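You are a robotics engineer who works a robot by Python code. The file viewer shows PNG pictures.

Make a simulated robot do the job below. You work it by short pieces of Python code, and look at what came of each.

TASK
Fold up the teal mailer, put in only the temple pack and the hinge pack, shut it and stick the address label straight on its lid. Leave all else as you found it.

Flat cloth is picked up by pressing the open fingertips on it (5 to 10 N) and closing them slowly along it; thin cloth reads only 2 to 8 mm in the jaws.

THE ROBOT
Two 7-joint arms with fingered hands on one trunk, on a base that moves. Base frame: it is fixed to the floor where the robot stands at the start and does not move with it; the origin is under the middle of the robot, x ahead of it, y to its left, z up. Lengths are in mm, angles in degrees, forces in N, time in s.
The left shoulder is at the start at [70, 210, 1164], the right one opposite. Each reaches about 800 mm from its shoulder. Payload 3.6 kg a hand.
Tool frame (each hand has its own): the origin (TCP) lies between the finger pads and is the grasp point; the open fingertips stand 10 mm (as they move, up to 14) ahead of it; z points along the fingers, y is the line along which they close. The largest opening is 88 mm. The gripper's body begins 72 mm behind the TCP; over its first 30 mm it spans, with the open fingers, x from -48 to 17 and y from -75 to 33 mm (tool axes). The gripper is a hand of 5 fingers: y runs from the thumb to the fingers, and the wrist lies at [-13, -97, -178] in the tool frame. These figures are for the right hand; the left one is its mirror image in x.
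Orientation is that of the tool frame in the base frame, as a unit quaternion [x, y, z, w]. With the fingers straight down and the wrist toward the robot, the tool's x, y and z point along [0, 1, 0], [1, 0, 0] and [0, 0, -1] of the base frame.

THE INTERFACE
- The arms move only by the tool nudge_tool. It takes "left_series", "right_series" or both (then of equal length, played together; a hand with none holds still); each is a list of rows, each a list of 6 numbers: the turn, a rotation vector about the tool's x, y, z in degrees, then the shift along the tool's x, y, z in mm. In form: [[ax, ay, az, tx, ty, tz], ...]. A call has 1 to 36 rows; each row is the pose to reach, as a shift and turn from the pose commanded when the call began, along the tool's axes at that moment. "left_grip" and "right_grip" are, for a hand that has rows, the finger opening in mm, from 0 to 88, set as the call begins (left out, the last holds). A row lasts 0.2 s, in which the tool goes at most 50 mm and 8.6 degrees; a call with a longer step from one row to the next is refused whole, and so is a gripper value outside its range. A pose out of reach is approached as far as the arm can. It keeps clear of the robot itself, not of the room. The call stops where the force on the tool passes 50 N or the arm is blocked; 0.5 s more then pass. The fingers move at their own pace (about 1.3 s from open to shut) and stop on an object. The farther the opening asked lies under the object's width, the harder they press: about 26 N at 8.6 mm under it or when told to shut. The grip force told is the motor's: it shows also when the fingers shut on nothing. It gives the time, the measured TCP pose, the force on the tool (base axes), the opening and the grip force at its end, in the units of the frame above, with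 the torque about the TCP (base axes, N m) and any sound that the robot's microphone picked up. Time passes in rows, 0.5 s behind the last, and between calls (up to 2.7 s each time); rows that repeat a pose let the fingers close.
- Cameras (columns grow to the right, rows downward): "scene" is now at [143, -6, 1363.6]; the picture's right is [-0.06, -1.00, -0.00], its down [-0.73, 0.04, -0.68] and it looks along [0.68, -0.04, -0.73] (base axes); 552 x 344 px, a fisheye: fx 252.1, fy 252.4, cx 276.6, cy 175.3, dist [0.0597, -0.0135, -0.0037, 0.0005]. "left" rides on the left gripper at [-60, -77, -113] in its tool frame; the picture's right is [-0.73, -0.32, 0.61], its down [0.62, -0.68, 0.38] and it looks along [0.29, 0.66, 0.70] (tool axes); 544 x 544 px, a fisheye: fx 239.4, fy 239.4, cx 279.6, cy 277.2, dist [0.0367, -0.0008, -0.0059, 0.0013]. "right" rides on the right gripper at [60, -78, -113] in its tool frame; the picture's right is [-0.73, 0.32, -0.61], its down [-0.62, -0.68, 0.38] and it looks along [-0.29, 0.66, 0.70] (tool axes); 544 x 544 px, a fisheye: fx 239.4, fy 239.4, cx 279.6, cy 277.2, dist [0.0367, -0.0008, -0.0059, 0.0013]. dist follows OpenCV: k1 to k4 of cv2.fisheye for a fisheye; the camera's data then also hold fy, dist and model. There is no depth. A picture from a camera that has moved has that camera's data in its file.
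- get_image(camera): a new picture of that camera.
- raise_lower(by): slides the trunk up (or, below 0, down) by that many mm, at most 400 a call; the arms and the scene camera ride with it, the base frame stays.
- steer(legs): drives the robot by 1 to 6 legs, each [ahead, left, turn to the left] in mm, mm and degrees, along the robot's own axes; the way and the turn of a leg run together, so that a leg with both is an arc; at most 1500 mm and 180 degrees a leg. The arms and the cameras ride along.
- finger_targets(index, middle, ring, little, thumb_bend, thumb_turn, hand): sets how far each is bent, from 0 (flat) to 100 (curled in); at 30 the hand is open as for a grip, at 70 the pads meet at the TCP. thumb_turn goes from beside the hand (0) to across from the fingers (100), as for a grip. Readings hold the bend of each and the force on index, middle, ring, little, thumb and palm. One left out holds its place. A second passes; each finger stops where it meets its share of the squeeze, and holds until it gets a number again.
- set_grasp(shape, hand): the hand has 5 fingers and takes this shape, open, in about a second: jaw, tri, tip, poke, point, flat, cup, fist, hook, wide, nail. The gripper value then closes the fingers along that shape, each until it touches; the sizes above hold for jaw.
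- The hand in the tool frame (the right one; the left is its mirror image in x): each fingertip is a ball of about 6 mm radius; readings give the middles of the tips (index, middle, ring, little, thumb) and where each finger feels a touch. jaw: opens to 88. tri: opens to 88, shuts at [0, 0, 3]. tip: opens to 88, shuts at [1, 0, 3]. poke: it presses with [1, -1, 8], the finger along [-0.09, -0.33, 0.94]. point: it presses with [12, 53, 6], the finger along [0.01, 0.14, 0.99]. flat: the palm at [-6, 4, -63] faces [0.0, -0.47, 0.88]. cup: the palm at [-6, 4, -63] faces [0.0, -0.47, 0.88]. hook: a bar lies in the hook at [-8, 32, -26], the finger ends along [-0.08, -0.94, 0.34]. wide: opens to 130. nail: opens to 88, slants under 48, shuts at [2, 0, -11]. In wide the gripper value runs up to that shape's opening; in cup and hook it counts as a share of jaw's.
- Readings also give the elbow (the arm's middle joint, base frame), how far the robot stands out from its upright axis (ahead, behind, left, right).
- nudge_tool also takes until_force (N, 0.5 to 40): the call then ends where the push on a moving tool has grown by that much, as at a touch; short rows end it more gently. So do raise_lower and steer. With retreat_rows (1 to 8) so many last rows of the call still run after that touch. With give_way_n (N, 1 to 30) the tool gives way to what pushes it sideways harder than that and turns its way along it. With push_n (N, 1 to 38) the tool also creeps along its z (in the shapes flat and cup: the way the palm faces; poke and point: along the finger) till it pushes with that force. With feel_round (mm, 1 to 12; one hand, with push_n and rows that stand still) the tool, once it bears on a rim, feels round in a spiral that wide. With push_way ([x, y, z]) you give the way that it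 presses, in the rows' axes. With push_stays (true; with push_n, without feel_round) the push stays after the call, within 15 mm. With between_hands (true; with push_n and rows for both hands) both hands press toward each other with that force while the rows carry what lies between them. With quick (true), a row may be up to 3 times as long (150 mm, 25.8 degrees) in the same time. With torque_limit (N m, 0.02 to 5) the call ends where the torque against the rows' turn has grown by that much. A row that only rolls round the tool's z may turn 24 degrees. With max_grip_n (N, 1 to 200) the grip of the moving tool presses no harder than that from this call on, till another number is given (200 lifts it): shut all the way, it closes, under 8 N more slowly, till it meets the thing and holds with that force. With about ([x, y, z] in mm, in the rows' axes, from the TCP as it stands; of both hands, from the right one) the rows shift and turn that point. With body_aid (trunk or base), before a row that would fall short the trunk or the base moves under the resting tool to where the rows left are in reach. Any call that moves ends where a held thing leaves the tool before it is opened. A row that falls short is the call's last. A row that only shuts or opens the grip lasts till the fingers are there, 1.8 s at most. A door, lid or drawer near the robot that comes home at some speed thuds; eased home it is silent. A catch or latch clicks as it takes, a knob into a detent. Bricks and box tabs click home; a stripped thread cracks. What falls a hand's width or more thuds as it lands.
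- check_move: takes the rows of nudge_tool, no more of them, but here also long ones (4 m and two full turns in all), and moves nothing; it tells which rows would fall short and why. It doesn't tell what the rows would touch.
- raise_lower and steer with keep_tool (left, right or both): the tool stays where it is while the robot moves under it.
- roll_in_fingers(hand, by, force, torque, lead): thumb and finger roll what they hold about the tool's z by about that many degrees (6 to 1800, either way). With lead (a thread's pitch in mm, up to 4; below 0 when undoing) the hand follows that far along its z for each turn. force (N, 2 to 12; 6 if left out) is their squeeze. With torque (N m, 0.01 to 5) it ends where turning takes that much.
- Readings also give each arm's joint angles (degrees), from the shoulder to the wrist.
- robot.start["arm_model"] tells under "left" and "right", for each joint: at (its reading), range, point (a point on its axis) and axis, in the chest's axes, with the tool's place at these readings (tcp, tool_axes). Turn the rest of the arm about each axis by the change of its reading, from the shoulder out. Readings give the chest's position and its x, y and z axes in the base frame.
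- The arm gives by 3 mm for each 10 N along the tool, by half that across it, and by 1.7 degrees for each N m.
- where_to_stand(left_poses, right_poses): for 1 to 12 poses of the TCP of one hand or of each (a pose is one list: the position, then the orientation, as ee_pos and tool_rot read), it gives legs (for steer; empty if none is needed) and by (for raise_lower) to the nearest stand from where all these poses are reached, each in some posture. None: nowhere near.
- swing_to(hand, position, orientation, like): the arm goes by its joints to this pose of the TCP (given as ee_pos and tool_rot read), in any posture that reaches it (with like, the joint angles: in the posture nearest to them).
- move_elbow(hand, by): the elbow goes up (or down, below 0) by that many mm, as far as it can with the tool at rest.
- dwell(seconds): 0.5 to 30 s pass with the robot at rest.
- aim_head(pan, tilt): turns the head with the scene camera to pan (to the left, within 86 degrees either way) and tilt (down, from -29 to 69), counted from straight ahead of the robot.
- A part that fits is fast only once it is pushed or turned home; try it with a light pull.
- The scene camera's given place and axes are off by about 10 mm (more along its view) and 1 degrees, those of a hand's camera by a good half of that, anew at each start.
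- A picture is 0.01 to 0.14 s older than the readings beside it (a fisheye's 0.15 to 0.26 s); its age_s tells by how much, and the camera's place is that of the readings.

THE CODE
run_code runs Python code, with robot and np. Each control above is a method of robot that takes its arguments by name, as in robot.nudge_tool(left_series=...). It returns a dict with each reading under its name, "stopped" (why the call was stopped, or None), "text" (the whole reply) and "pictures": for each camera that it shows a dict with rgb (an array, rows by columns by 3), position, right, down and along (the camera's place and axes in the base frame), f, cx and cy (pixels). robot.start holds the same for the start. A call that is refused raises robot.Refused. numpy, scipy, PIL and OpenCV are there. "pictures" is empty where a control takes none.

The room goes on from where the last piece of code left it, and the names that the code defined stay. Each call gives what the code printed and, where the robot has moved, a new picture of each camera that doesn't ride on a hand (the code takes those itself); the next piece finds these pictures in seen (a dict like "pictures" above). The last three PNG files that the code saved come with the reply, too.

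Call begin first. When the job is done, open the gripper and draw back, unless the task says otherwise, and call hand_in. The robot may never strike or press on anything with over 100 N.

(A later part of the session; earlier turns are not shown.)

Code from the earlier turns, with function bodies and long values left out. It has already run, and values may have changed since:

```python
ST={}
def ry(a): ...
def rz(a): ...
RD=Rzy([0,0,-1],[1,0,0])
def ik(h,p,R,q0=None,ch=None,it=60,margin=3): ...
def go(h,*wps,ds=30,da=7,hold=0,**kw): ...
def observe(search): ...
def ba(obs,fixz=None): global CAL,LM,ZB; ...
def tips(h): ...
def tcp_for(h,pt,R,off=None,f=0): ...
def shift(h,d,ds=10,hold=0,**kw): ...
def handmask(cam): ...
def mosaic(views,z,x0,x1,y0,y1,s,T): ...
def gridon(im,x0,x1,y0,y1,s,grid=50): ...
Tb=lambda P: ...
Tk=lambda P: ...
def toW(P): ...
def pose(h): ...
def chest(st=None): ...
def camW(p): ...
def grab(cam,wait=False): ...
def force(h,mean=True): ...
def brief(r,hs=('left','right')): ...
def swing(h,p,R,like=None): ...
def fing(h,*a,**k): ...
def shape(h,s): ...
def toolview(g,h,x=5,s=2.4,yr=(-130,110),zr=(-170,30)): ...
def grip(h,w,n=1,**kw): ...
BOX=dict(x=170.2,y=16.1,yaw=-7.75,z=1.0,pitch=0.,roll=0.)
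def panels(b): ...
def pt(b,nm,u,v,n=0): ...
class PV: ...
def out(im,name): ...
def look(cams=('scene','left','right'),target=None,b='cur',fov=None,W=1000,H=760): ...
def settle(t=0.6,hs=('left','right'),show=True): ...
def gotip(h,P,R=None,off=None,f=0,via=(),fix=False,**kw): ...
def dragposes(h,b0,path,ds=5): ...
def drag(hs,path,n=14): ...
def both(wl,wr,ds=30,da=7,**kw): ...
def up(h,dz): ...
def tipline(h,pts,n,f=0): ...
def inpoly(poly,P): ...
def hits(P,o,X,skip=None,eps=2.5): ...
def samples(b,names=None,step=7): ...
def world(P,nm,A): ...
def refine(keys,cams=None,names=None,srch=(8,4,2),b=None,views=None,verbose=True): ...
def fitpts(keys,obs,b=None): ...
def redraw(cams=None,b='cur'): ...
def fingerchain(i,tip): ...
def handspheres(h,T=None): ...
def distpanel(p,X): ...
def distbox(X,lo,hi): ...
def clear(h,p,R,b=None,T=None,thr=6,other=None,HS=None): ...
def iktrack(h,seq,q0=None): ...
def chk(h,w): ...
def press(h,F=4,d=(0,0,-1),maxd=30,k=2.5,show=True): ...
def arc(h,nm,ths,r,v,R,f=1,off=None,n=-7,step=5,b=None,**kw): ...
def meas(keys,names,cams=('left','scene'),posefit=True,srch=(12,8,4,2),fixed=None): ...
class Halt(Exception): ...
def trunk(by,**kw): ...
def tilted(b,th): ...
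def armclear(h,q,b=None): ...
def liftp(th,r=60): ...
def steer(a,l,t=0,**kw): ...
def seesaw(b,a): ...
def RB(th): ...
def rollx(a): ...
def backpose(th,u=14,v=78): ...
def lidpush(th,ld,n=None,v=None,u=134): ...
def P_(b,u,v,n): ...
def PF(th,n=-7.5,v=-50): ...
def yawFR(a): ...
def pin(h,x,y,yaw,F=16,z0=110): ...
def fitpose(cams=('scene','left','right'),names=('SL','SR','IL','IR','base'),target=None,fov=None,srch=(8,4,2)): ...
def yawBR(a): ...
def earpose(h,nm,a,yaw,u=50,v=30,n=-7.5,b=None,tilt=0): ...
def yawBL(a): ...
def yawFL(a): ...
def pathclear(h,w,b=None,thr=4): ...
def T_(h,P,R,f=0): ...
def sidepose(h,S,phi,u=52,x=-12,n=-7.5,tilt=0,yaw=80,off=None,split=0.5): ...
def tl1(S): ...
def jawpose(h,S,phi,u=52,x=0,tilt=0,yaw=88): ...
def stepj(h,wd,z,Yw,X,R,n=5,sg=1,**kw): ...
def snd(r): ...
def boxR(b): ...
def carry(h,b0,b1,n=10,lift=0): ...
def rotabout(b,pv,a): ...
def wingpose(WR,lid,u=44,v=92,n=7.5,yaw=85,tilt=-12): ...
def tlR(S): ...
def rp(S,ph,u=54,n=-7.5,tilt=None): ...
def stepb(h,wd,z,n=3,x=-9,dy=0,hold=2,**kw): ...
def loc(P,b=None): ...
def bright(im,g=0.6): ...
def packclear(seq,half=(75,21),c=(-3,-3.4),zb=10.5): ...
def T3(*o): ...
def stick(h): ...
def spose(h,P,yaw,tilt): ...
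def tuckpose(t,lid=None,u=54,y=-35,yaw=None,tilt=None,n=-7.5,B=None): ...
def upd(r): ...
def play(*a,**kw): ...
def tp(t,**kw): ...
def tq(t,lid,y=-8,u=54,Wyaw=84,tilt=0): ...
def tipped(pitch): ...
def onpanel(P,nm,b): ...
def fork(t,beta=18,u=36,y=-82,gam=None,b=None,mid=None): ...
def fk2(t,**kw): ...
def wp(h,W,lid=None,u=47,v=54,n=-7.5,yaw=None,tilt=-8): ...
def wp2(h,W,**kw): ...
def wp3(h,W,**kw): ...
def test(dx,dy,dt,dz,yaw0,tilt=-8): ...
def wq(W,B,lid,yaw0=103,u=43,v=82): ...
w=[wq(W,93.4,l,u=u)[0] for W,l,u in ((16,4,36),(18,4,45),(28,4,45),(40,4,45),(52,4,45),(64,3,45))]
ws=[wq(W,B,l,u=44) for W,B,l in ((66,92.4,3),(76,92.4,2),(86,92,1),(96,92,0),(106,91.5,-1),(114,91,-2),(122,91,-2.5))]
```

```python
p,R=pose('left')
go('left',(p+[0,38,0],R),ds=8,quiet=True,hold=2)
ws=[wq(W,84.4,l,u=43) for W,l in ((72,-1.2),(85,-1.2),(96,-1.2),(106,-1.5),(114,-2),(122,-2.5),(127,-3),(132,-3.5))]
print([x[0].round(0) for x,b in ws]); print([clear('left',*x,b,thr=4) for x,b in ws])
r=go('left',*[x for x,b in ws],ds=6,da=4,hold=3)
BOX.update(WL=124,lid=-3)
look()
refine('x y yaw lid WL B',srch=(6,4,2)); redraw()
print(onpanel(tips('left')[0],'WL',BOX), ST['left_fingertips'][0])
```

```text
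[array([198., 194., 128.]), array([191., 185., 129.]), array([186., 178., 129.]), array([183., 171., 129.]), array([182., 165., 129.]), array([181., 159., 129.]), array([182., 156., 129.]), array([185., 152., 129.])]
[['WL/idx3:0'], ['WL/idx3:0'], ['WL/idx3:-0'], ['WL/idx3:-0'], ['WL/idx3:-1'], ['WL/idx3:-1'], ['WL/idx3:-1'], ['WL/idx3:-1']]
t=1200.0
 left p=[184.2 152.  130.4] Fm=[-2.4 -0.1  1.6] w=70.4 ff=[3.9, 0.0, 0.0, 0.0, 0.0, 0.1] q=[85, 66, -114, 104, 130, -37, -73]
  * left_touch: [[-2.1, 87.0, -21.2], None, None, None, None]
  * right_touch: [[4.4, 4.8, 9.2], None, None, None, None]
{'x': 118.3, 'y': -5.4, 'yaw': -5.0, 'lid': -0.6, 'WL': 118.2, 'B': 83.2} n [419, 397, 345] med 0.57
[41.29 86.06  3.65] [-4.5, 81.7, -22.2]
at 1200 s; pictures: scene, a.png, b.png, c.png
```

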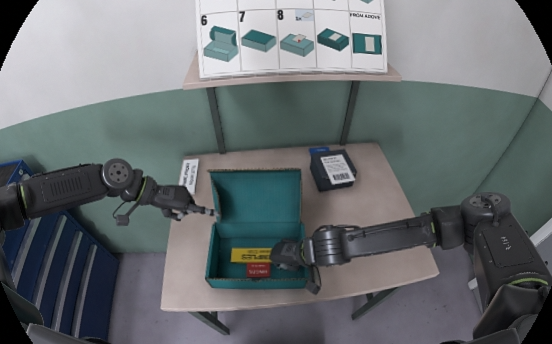

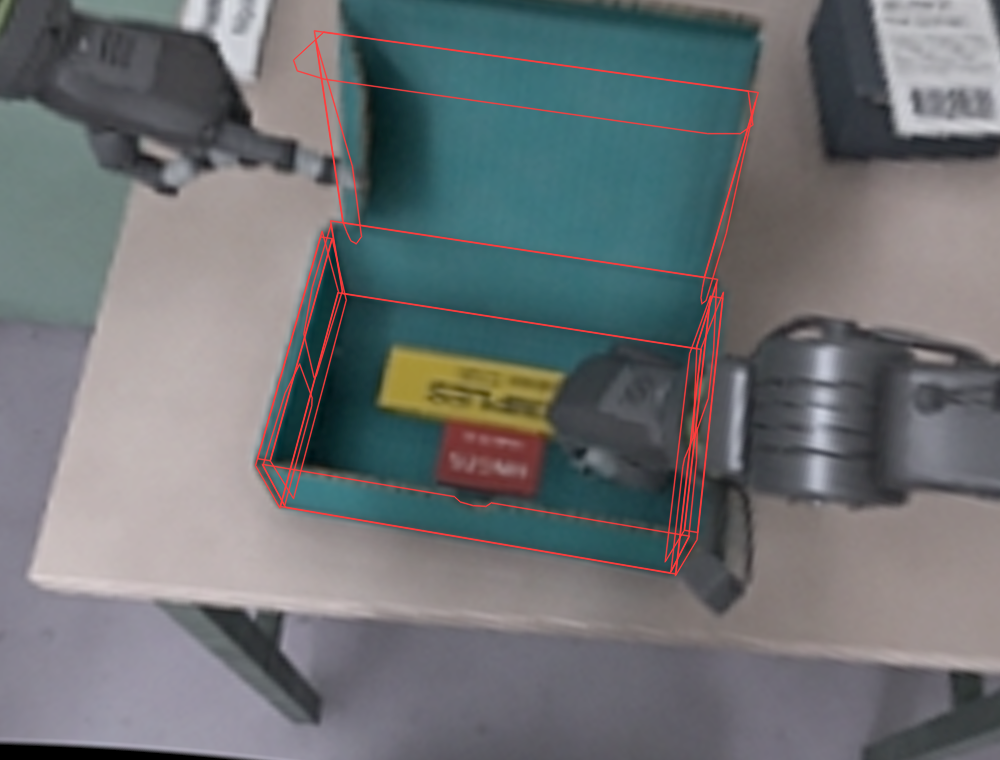

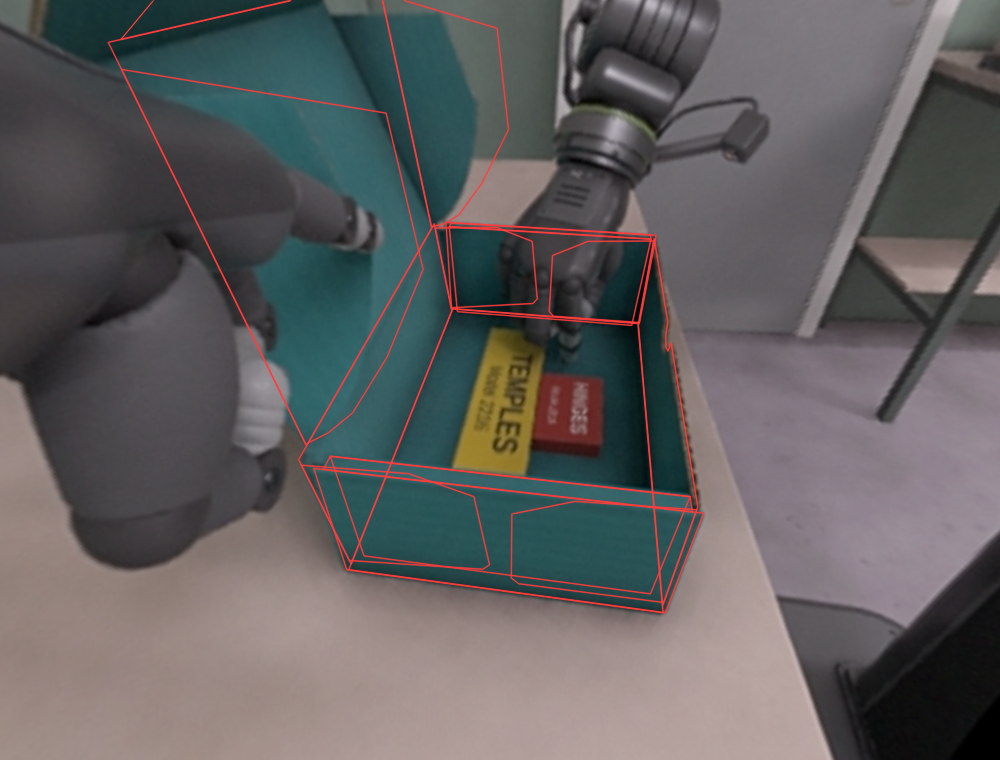

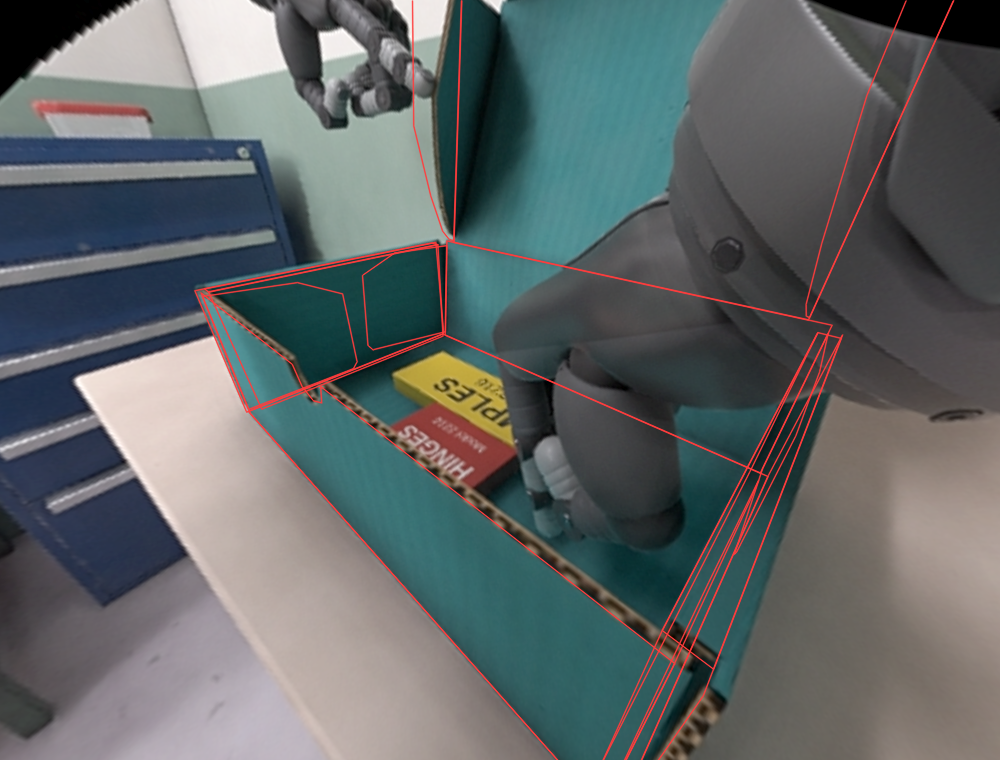

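```python
BOX.update(WL=118,lid=-17,B=84)
refine('x y yaw lid WL B',srch=(8,4,2)); redraw()
print(onpanel(tips('left')[0],'WL',BOX), ST['left_fingertips'][0])
```

```text
{'x': 118.3, 'y': -5.5, 'yaw': -5.1, 'lid': -18.2, 'WL': 118.1, 'B': 84.3} n [522, 481, 364] med 0.56
[60.41 73.02 -6.76] [-4.5, 81.7, -22.2]
at 1200 s; pictures: a.png, b.png, c.png
```

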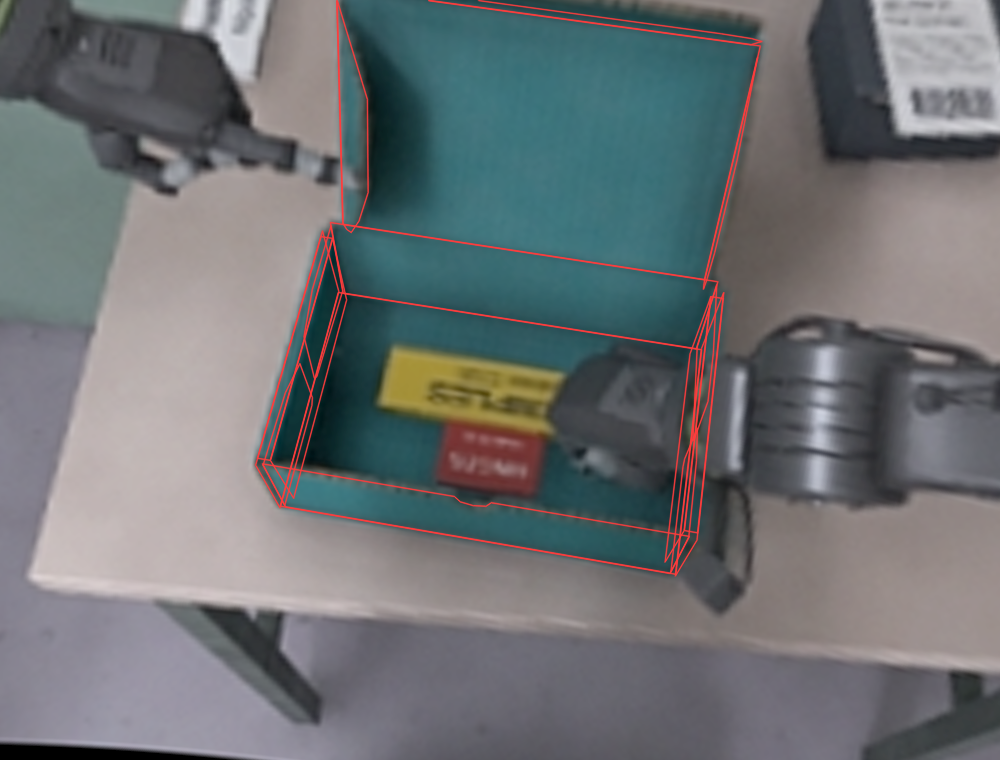

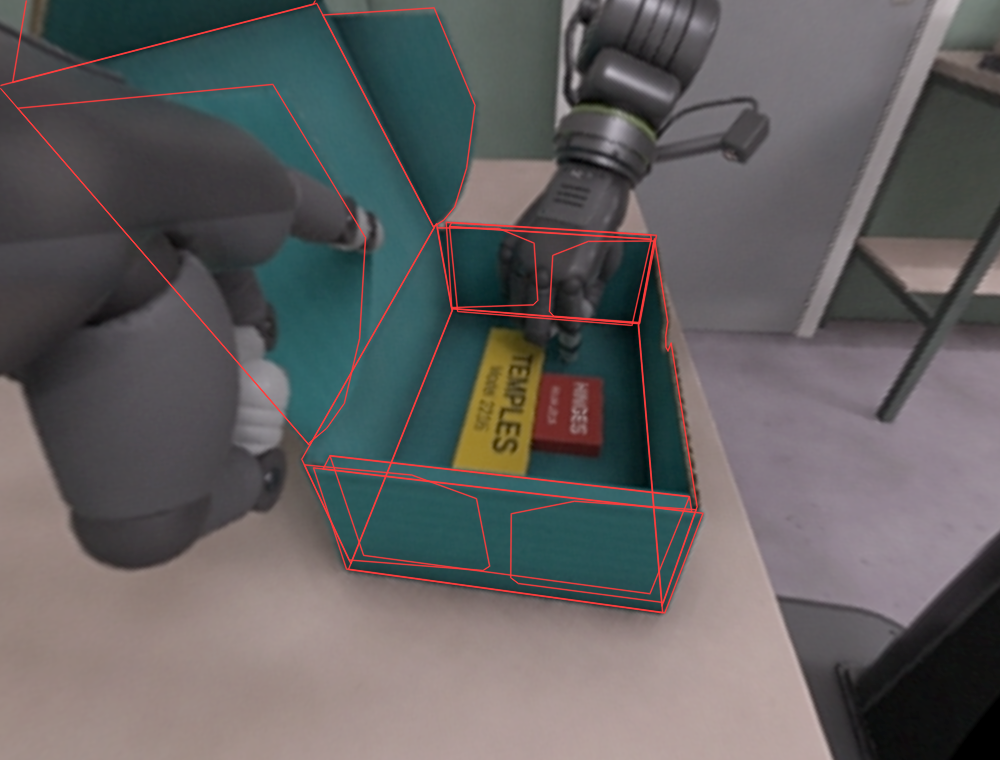

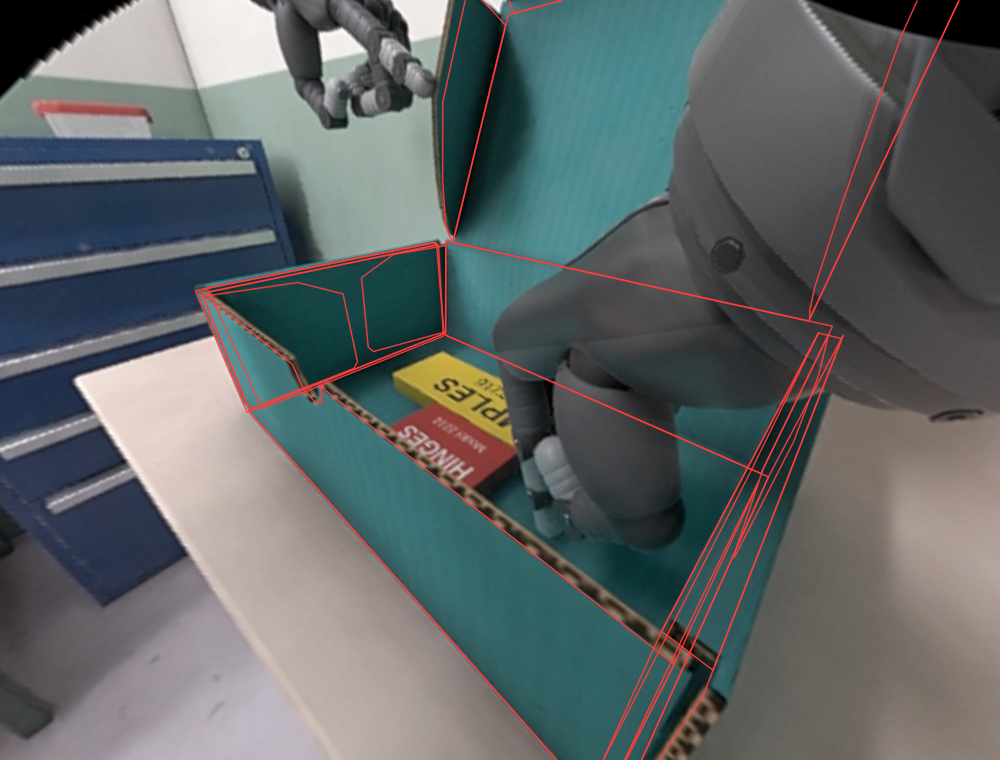

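```python
p,R=pose('left')
go('left',(p+[0,30,0],R),ds=8,quiet=True,hold=2)
ws=[wq(W,84.4,l,u=45,v=80) for W,l in ((82,-17),(96,-17),(106,-17.5),(114,-18),(122,-19),(127,-20),(131,-21))]
print([x[0].round(0) for x,b in ws]); print([clear('left',*x,b,thr=4) for x,b in ws])
r=go('left',*[x for x,b in ws],ds=6,da=4,hold=3)
BOX.update(WL=124,lid=-21)
look()
refine('x y yaw lid WL B',srch=(6,4,2)); redraw()
print(onpanel(tips('left')[0],'WL',BOX), ST['left_fingertips'][0])
```

```text
[array([219., 185., 133.]), array([213., 175., 134.]), array([210., 168., 134.]), array([209., 162., 133.]), array([209., 156., 133.]), array([211., 152., 132.]), array([214., 149., 131.])]
[[], ['WL/idx3:3'], ['WL/idx3:2'], ['WL/idx3:1'], ['WL/idx3:1'], ['WL/idx3:0'], ['WL/idx3:-0']]
t=1207.0
 left p=[213.  149.3 132.6] Fm=[-0.9  2.   0.7] w=69.1 ff=[2.3, 0.0, 0.0, 0.0, 0.1, 0.0] q=[84, 62, -111, 97, 133, -40, -76]
  * left_touch: [[-0.5, 86.9, -20.1], None, None, None, None]
  * right_touch: [[3.9, 4.7, 9.0], None, None, None, None]
{'x': 118.8, 'y': -7.2, 'yaw': -5.4, 'lid': -16.9, 'WL': 133.5, 'B': 83.9} n [535, 516, 338] med 0.48
[34.72 84.22 -6.83] [-2.6, 79.9, -19.8]
at 1207 s; pictures: scene, a.png, b.png, c.png
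```

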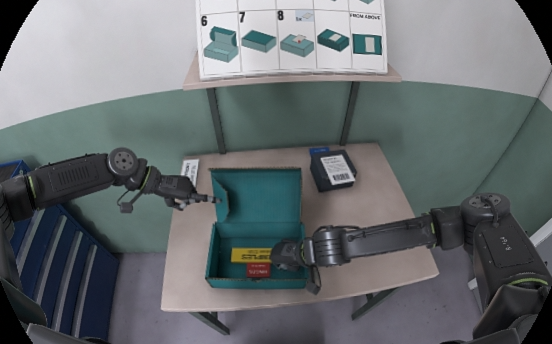

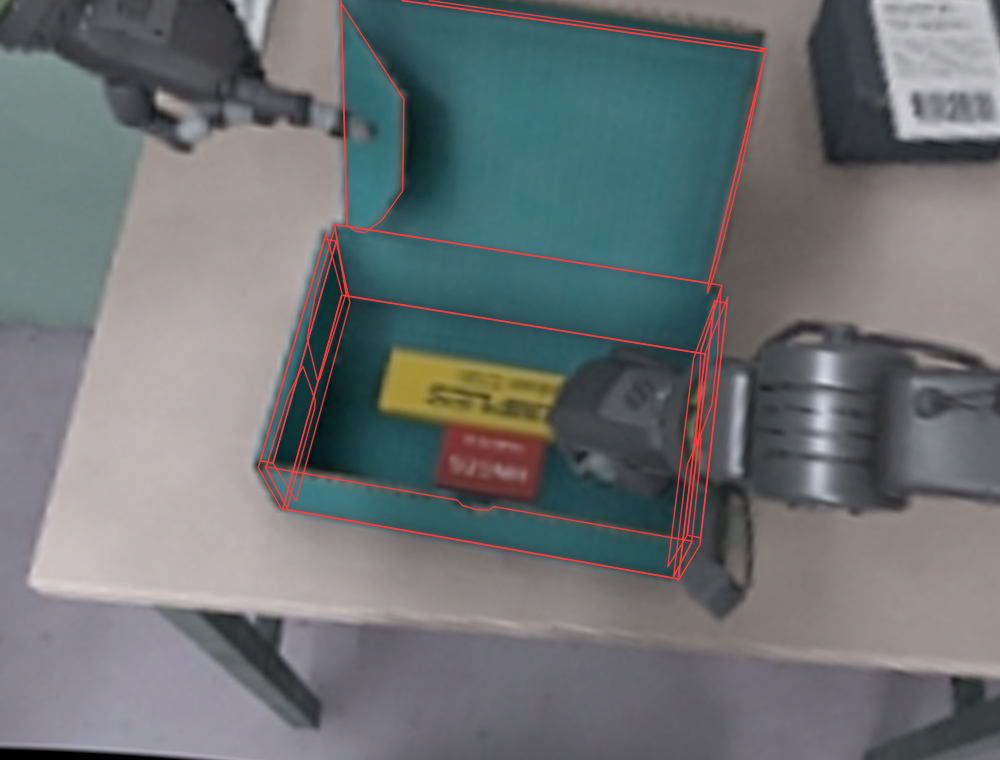

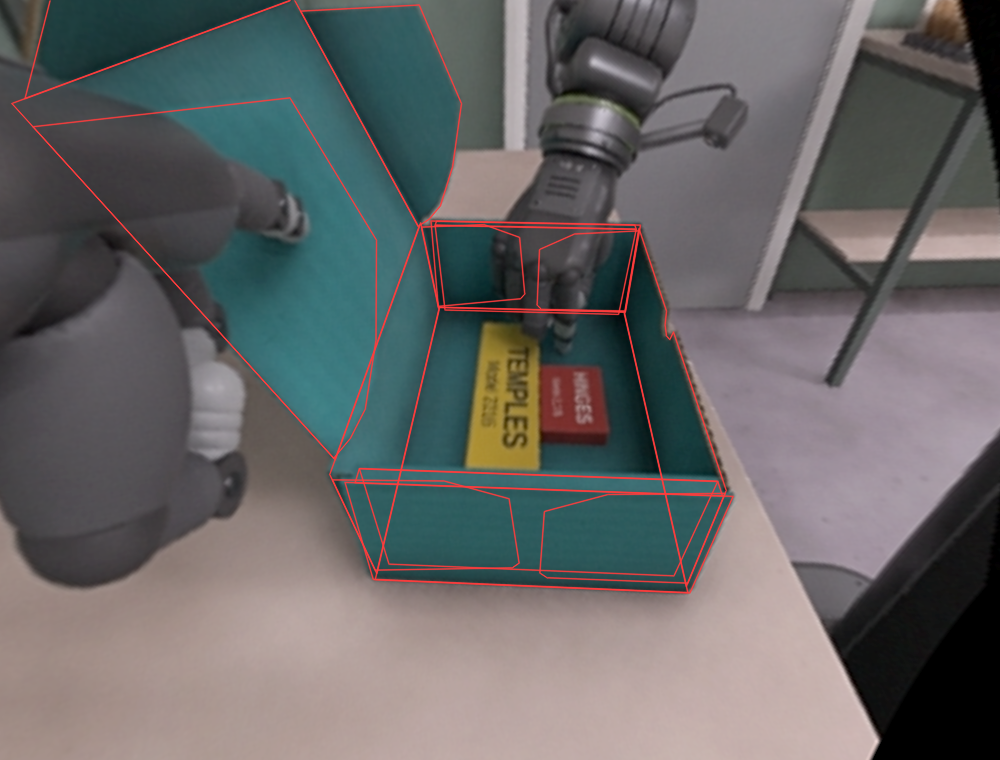

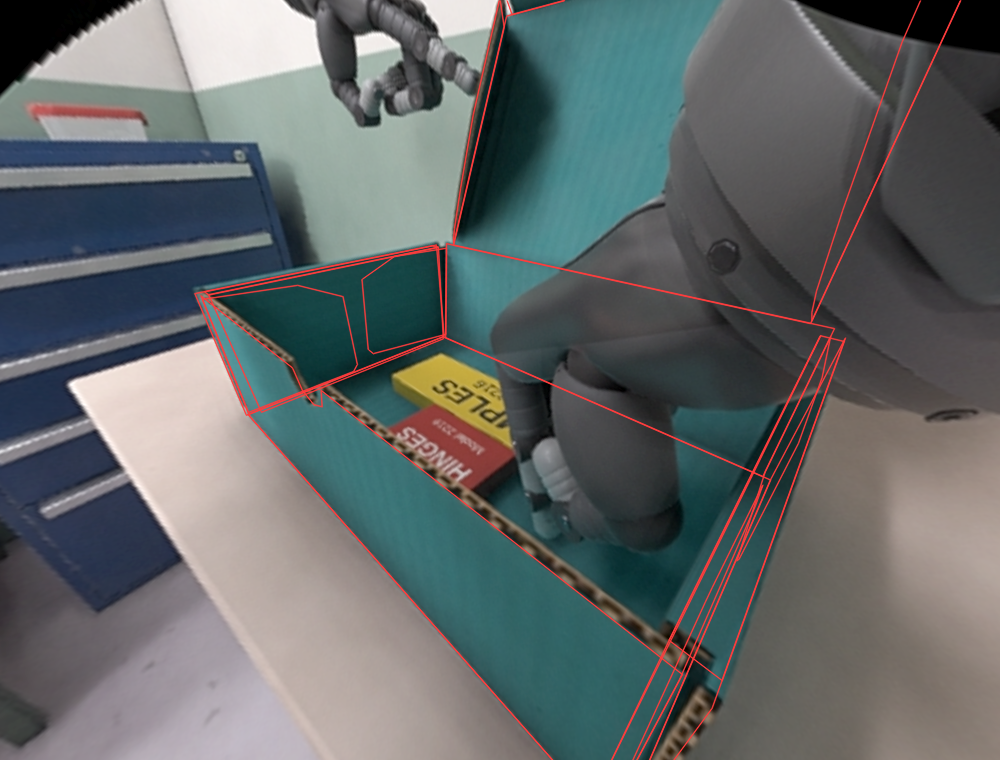

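```python
p,R=pose('left')
go('left',(p+[-2,30,0],R),(p+[0,75,0],R),ds=8,quiet=True,hold=2); settle()
BOX.update(WL=103,lid=-12)
look()
refine('x y yaw lid WL WR B',srch=(8,4,2)); redraw()
```

```text
t=1210.3
 left p=[214.3 223.6 133.5] Fm=[ 0.1  0.1 -0. ] w=70.0 ff=[0.1, 0.0, 0.1, 0.0, 0.0, 0.0] q=[81, 69, -106, 92, 137, -50, -86]
 right p=[ 91.6 -65.9  10.4] Fm=[-1.3 -1.8 19.3] w=0.0 ff=[19.0, 0.1, 0.1, 0.0, 0.1, 0.0] q=[63, 36, -110, 110, 32, -32, 35]
  * right_touch: [[3.8, 4.9, 9.6], None, None, None, None]
{'x': 119.1, 'y': -5.6, 'yaw': -5.5, 'lid': -5.1, 'WL': 106.9, 'WR': 93.7, 'B': 83.0} n [499, 409, 378] med 0.45
at 1210 s; pictures: scene, a.png, b.png, c.png
```

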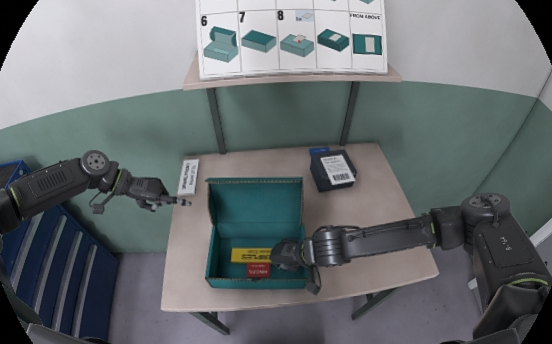

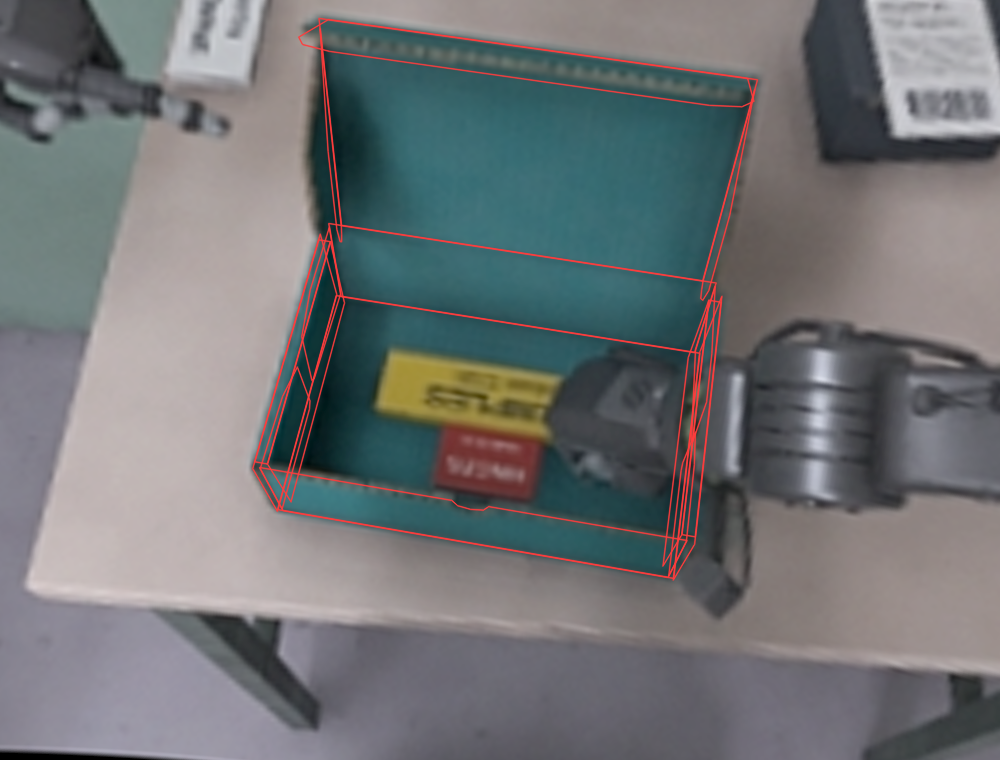

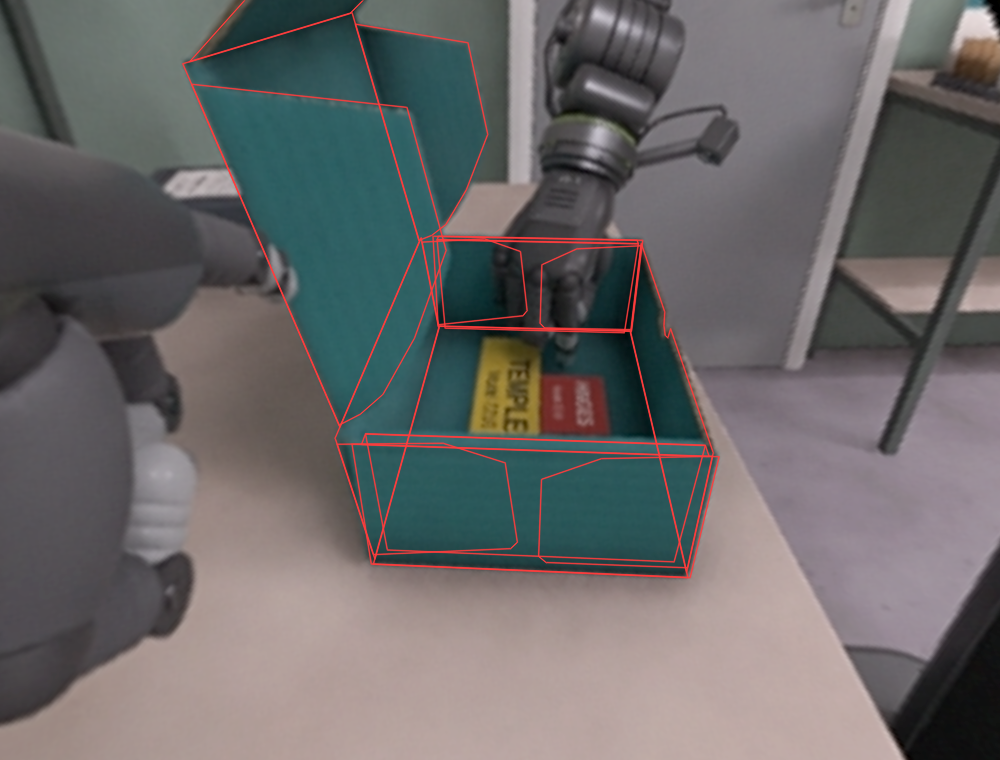

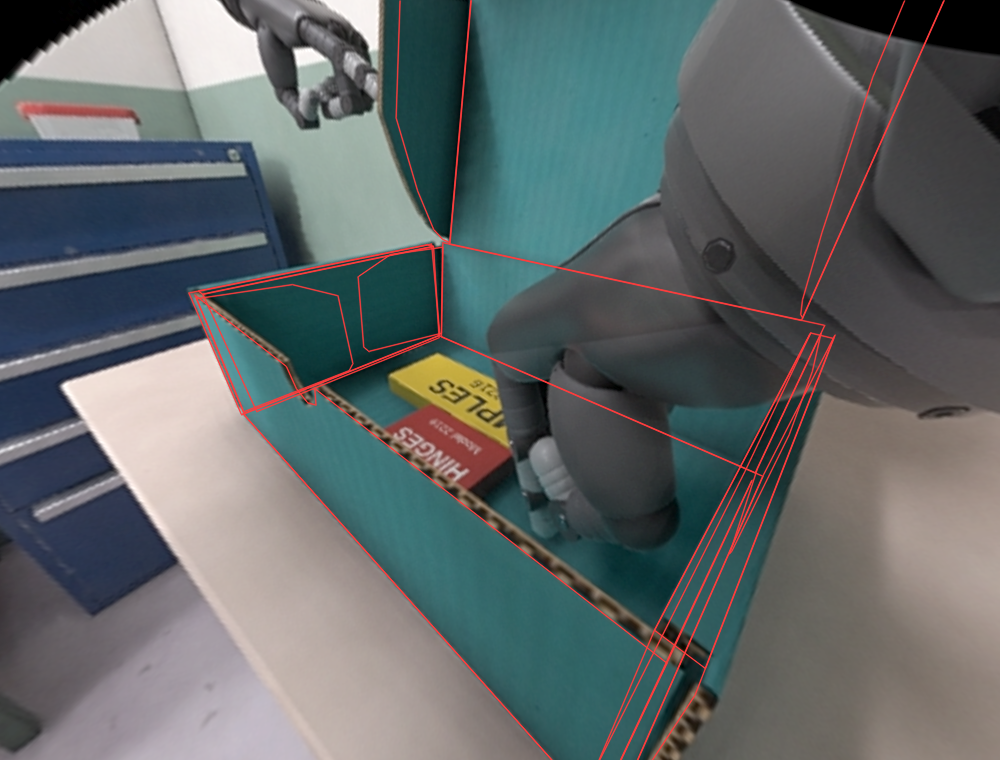

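```python
BOX.update(WL=92,WR=90,tuck=60)
refine('x y yaw lid WL WR B tuck',srch=(5,3,2)); redraw()
```

```text
{'x': 119.1, 'y': -5.7, 'yaw': -5.5, 'lid': -5.2, 'WL': 97.9, 'WR': 94.3, 'B': 83.0, 'tuck': 63.4} n [506, 413, 387] med 0.49
at 1210 s; pictures: a.png, b.png, c.png
```

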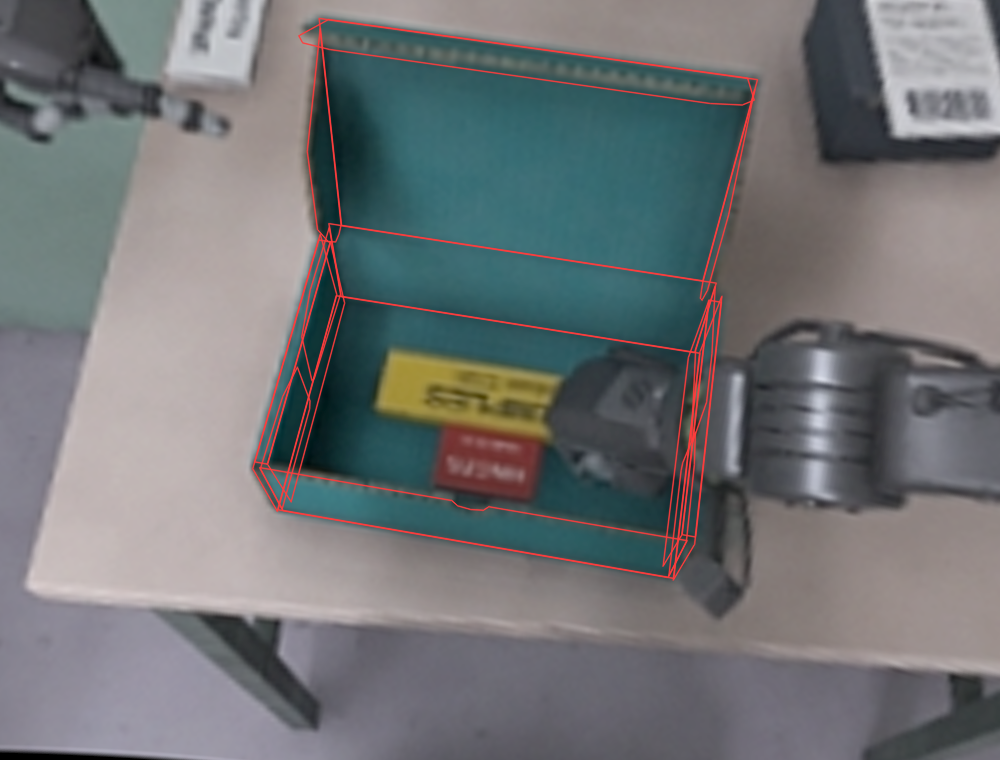

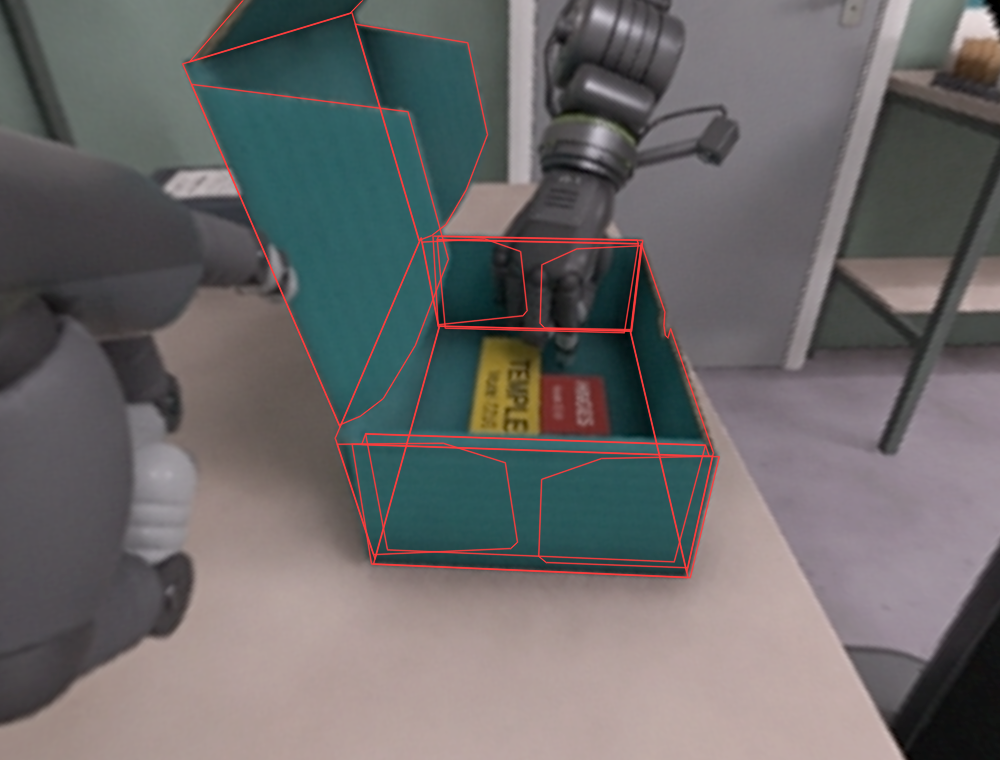

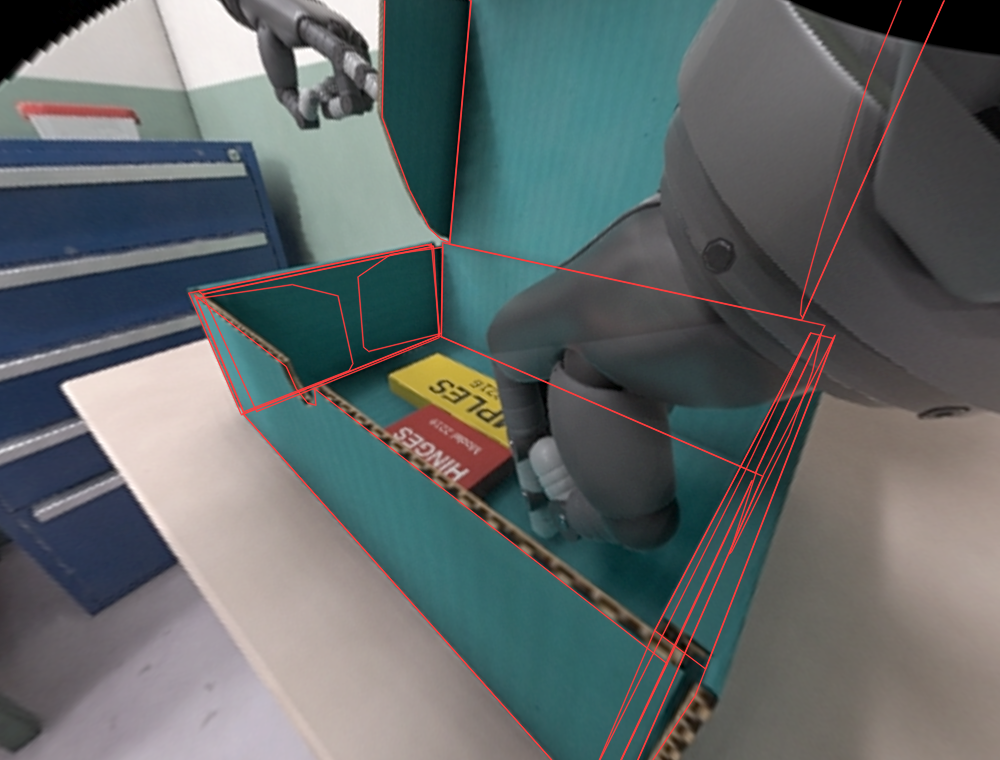

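```python
pR,RR_=pose('right')
w=[(pR+[0,0,25],RR_),(pR+[-12,-4,135],RR_)]
pathclear('right',w); go('right',*w,ds=15,quiet=True)
shape('left','poke'); print(ST['left_fingertips'][0],ST['right_fingertips'][0])
PKR=np.array([2.0,0.9,3.2]); PKL=np.array([-2.0,0.9,3.2])
def ppose(h,P,psi,tilt,roll=0,b=None):
    b=b or BOX; R=rz(b['yaw'])@ry(roll)@rz(psi)@ry(tilt)@RD; return (np.array(P)-R@(PKL if h=='left' else PKR),R)
def bst(tot,t,B=None,b=None):
    b=b or BOX; B=b['B'] if B is None else B; return dict(b,B=B,lid=tot-B,tuck=t)
import itertools
for tot,t,u in ((78,62,18),(125,66,18),(128,100,48),(152,107,48)):
    b=bst(tot,t,88); print('---',tot,t,u,loc(pt(b,'tuck',u,0,-8)).round(0))
    for psi,tilt in itertools.product((10,30,50,70),(0,-15,-30)):
        x=ppose('right',pt(b,'tuck',u,0,-8),psi,tilt); q,e,a=ik('right',*x)
        c=[k for k in clear('right',*x,b,thr=10) if 'idx3' not in k]
        print(psi,tilt,round(e+a),q.round(0),c)
```

```text
right path: []  []
[-2.6, 1.1, 2.9] [2.6, -0.8, 1.4]
--- 78 62 18 [ 98.   0. 233.]
10 0 0 [ 106.   14. -113.  109.   59.  -66.   96.] []
10 -15 0 [ 104.   14. -117.  117.   37.  -73.  111.] ['tuck/th2:0']
10 -30 0 [ 10.  -8. -39. 122. -28. -73.  22.] ['tuck/th2:-8']
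30 0 0 [  95.   22. -103.  109.   57.  -61.   69.] []
30 -15 0 [ 83.  28. -96. 119.  30. -64.  75.] ['tuck/th2:1']
30 -30 0 [ 58.  31. -79. 124.   4. -65.  67.] ['tuck/th2:-9']
50 0 0 [ 88.  26. -94. 106.  65. -54.  37.] []
50 -15 0 [ 75.  34. -85. 115.  45. -48.  42.] ['tuck/th1:2']
50 -30 0 [ 61.  38. -79. 119.  24. -38.  48.] ['tuck/th2:-9']
70 0 0 [ 85.  27. -90.  99.  83. -52.   3.] []
70 -15 0 [ 75.  34. -84. 106.  77. -39.   1.] ['tuck/th1:8']
70 -30 0 [ 78.  40. -96. 108.  79. -13.  -2.] ['tuck/th1:-4']
--- 125 66 18 [-25.   0. 197.]
10 0 0 [ 112.    4. -121.  129.   53.  -71.  127.] []
10 -15 0 [ 120.  -11. -131.  134.   41.  -78.  151.] []
10 -30 0 [-17.  -5. -51. 135. -47. -64.  23.] []
30 0 0 [ 101.   17. -115.  131.   43.  -68.   99.] []
30 -15 0 [  95.   18. -119.  138.   19.  -78.  109.] []
30 -30 0 [  6.  19. -55. 140. -17. -69.  32.] []
50 0 0 [  88.   27. -103.  130.   46.  -61.   65.] []
50 -15 0 [ 67.  36. -92. 137.  22. -62.  60.] []
50 -30 0 [ 44.  41. -80. 138.   1. -51.  55.] []
70 0 0 [ 80.  31. -95. 125.  59. -54.  31.] []
70 -15 0 [ 66.  40. -87. 130.  46. -44.  28.] []
70 -30 0 [ 56.  46. -86. 131.  30. -26.  32.] []
--- 128 100 48 [-50.   0. 158.]
10 0 0 [ 106.   -0. -125.  130.   46.  -76.  133.] ['lid/mid1:5', 'lid/ring1:10', 'tuck/mid1:-0', 'tuck/ring2:6']
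10 -15 4 [ 118.  -20. -136.  133.   40.  -78.  161.] ['tuck/mid2:9']
10 -30 0 [-20.   1. -53. 132. -53. -60.  34.] []
30 0 0 [  94.   14. -118.  133.   35.  -72.  104.] ['lid/ring2:4', 'lid/mid1:5', 'lid/lit1:7', 'tuck/mid1:-0', 'tuck/ring2:1', 'tuck/lit1:7']
30 -15 0 [ 106.   -0. -137.  138.   14.  -78.  135.] ['tuck/mid1:8', 'tuck/ring2:9']
30 -30 0 [  2.  24. -61. 138. -26. -63.  40.] []
50 0 0 [  79.   27. -105.  132.   35.  -64.   68.] ['lid/ring2:1', 'lid/lit1:3', 'lid/mid1:7', 'tuck/ring2:-1', 'tuck/mid1:1', 'tuck/lit1:3']
50 -15 0 [ 53.  36. -90. 137.  13. -63.  56.] ['lid/ring2:7', 'lid/lit1:8', 'tuck/ring1:5', 'tuck/lit1:8', 'tuck/mid1:8']
50 -30 0 [ 33.  41. -80. 137.  -9. -48.  53.] ['tuck/ring2:10']
70 0 0 [ 73.  31. -96. 128.  49. -55.  34.] ['lid/ring2:2', 'lid/lit1:2', 'tuck/ring2:-1', 'tuck/lit1:2', 'tuck/mid1:5']
70 -15 0 [ 57.  40. -88. 131.  36. -44.  29.] ['lid/lit1:4', 'lid/ring2:5', 'tuck/ring1:3', 'tuck/lit2:4']
70 -30 0 [ 48.  46. -87. 131.  19. -25.  35.] ['lid/lit1:5', 'lid/ring1:8', 'tuck/lit2:5', 'tuck/ring1:6']
--- 152 107 48 [-68.   0.  97.]
10 0 0 [  97.   -5. -132.  126.   37.  -78.  139.] ['lid/idx1:-8', 'lid/mid1:-8', 'lid/lit1:-8', 'lid/ring1:-8', 'lid/palm:6', 'tuck/ring2:-8', 'tuck/idx2:-8', 'tuck/lit1:-8', 'tuck/mid2:-7', 'tuck/palm:6']
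10 -15 0 [-23.  -3. -48. 127. -43. -65.  27.] ['lid/mid1:-5', 'lid/ring1:-2', 'lid/idx1:1', 'lid/lit1:2', 'tuck/mid1:-9', 'tuck/ring2:-5', 'tuck/idx1:-3', 'tuck/lit1:1']
10 -30 0 [-20.   9. -55. 124. -60. -55.  51.] ['lid/mid1:4', 'lid/ring1:9', 'tuck/mid1:-1', 'tuck/ring1:4']
30 0 0 [  76.   17. -117.  129.   21.  -78.   98.] ['lid/lit1:-8', 'lid/mid1:-8', 'lid/idx1:-8', 'lid/ring1:-8', 'lid/palm:6', 'tuck/idx1:-8', 'tuck/lit2:-7', 'tuck/mid2:-7', 'tuck/ring2:-7', 'tuck/palm:6']
30 -15 0 [  0.  19. -59. 131. -17. -70.  33.] ['lid/ring1:-9', 'lid/mid1:-7', 'lid/lit1:-7', 'lid/idx1:3', 'tuck/mid1:-9', 'tuck/ring1:-8', 'tuck/lit1:-7', 'tuck/idx1:-1']
30 -30 0 [  1.  29. -68. 129. -37. -55.  54.] ['lid/ring1:1', 'lid/lit1:1', 'lid/mid1:2', 'tuck/ring2:-4', 'tuck/mid1:-4', 'tuck/lit1:-1', 'tuck/idx2:3']
50 0 0 [  61.   28. -101.  128.   23.  -67.   60.] ['lid/mid1:-9', 'lid/ring1:-6', 'lid/lit2:-6', 'lid/idx1:-3', 'lid/palm:7', 'tuck/mid2:-7', 'tuck/ring2:-7', 'tuck/idx1:-4', 'tuck/lit2:-2', 'tuck/palm:7']
50 -15 0 [ 36.  36. -85. 131.   2. -58.  49.] ['lid/lit2:-8', 'lid/mid1:-7', 'lid/ring1:-7', 'lid/idx1:5', 'tuck/mid1:-9', 'tuck/ring2:-7', 'tuck/lit2:-6', 'tuck/idx2:1']
50 -30 0 [ 23.  41. -81. 129. -21. -40.  56.] ['lid/lit1:-8', 'lid/ring1:-7', 'lid/mid1:-0', 'lid/palm:9', 'tuck/ring1:-8', 'tuck/lit2:-8', 'tuck/mid2:-5', 'tuck/palm:9']
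70 0 0 [ 59.  31. -95. 124.  38. -55.  31.] ['lid/mid1:-7', 'lid/ring1:-7', 'lid/lit2:-4', 'lid/idx1:3', 'lid/palm:6', 'tuck/mid1:-8', 'tuck/ring3:-4', 'tuck/idx2:1', 'tuck/lit3:5', 'tuck/palm:6']
70 -15 0 [ 46.  40. -89. 127.  26. -39.  27.] ['lid/lit2:-7', 'lid/ring1:-7', 'lid/mid1:-6', 'lid/idx1:8', 'tuck/mid1:-8', 'tuck/ring3:-7', 'tuck/lit3:-0', 'tuck/idx2:2']
70 -30 0 [ 39.  45. -88. 124.   6. -19.  37.] ['lid/ring1:-8', 'lid/lit2:-7', 'lid/mid1:-2', 'lid/palm:5', 'tuck/ring3:-7', 'tuck/lit3:-5', 'tuck/mid1:-5', 'tuck/palm:5']
at 1214 s; pictures: scene
```

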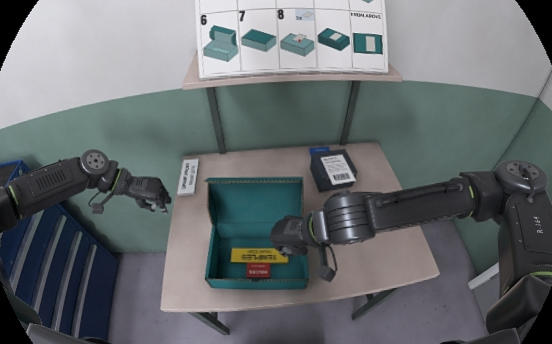

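```python
chp,chR=chest()
b=bst(154,107,88); b2=bst(128,100,88)
for dx in (0,-80):
  ch=(chp+[dx,0,0],chR); print('dx',dx)
  for psi,tilt,roll in itertools.product((20,45,70,90),(0,-20),(-30,-45,-60)):
    x=ppose('right',pt(b,'tuck',48,0,-8),psi,tilt,roll); q,e,a=ik('right',*x,[50,40,-88,110,30,-40,20],ch)
    c=[k for k in clear('right',*x,b,thr=7) if 'idx3' not in k]
    if len(c)<=1 and e+a<2: print(psi,tilt,roll,round(e+a),q.round(0),c)
```

```text
dx 0
20 0 -45 0 [-17.  15. -61. 117. -80. -51.  60.] []
20 0 -60 0 [ -13.   16.  -66.  107. -104.  -55.   81.] []
20 -20 -30 0 [-13.  20. -64. 116. -86. -49.  73.] []
20 -20 -45 0 [  -9.   21.  -69.  105. -109.  -56.   92.] []
20 -20 -60 0 [  -5.   19.  -72.   93. -125.  -67.  103.] []
45 0 -45 0 [ -7.  24. -66. 124. -57. -49.  31.] []
45 0 -60 0 [ -7.  25. -70. 115. -86. -46.  51.] []
45 -20 -30 0 [ -1.  33. -68. 124. -59. -36.  51.] ['tuck/ring2:6']
45 -20 -45 0 [ -3.  32. -70. 116. -93. -36.  72.] []
45 -20 -60 0 [   5.   31.  -81.  106. -112.  -50.   84.] []
70 0 -45 0 [  7.  29. -73. 129. -30. -53.   4.] []
70 0 -60 0 [  2.  30. -74. 123. -57. -45.  13.] []
70 -20 -45 0 [  8.  40. -72. 124. -49. -23.  28.] []
70 -20 -60 0 [  3.  38. -71. 118. -91. -21.  53.] []
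90 0 -45 0 [ 22.  31. -80. 131. -11. -60. -13.] []
90 0 -60 0 [ 10.  31. -78. 128. -34. -51. -16.] []
90 -20 -45 0 [ 30.  43. -86. 127.  -9. -27.  -5.] []
90 -20 -60 0 [ 21.  42. -83. 125. -34. -24.  -1.] []
dx -80
20 0 -45 0 [ -5.  11. -58. 111. -68. -50.  56.] []
20 0 -60 0 [ -3.  13. -62. 101. -95. -51.  79.] []
20 -20 -30 0 [ -3.  16. -60. 110. -74. -45.  70.] []
20 -20 -45 0 [   0.   17.  -65.   99. -101.  -50.   92.] []
20 -20 -60 0 [   6.   15.  -71.   86. -118.  -63.  106.] []
45 0 -45 0 [  7.  21. -65. 116. -44. -48.  31.] []
45 0 -60 0 [  4.  21. -67. 109. -75. -42.  49.] []
45 -20 -30 0 [  9.  28. -64. 115. -46. -32.  47.] ['tuck/ring2:6']
45 -20 -45 0 [  2.  26. -60. 108. -87. -26.  72.] []
45 -20 -60 0 [  14.   28.  -78.   99. -108.  -45.   89.] []
70 0 -45 0 [ 24.  28. -75. 120. -19. -51.   9.] []
70 0 -60 0 [ 16.  27. -74. 116. -45. -43.  15.] []
70 -20 -45 0 [ 19.  35. -70. 114. -35. -18.  24.] []
70 -20 -60 0 [ -3.  25. -48. 109. -74.   2.  33.] []
90 0 -45 0 [ 38.  30. -84. 120.   1. -53.  -7.] []
90 0 -60 0 [ 26.  29. -80. 119. -23. -48. -10.] []
90 -20 -45 0 [ 42.  39. -87. 116.   4. -20.  -6.] []
90 -20 -60 0 [ 32.  38. -83. 115. -24. -18.  -0.] []
at 1214 s; pictures: none, as the robot has not moved
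```

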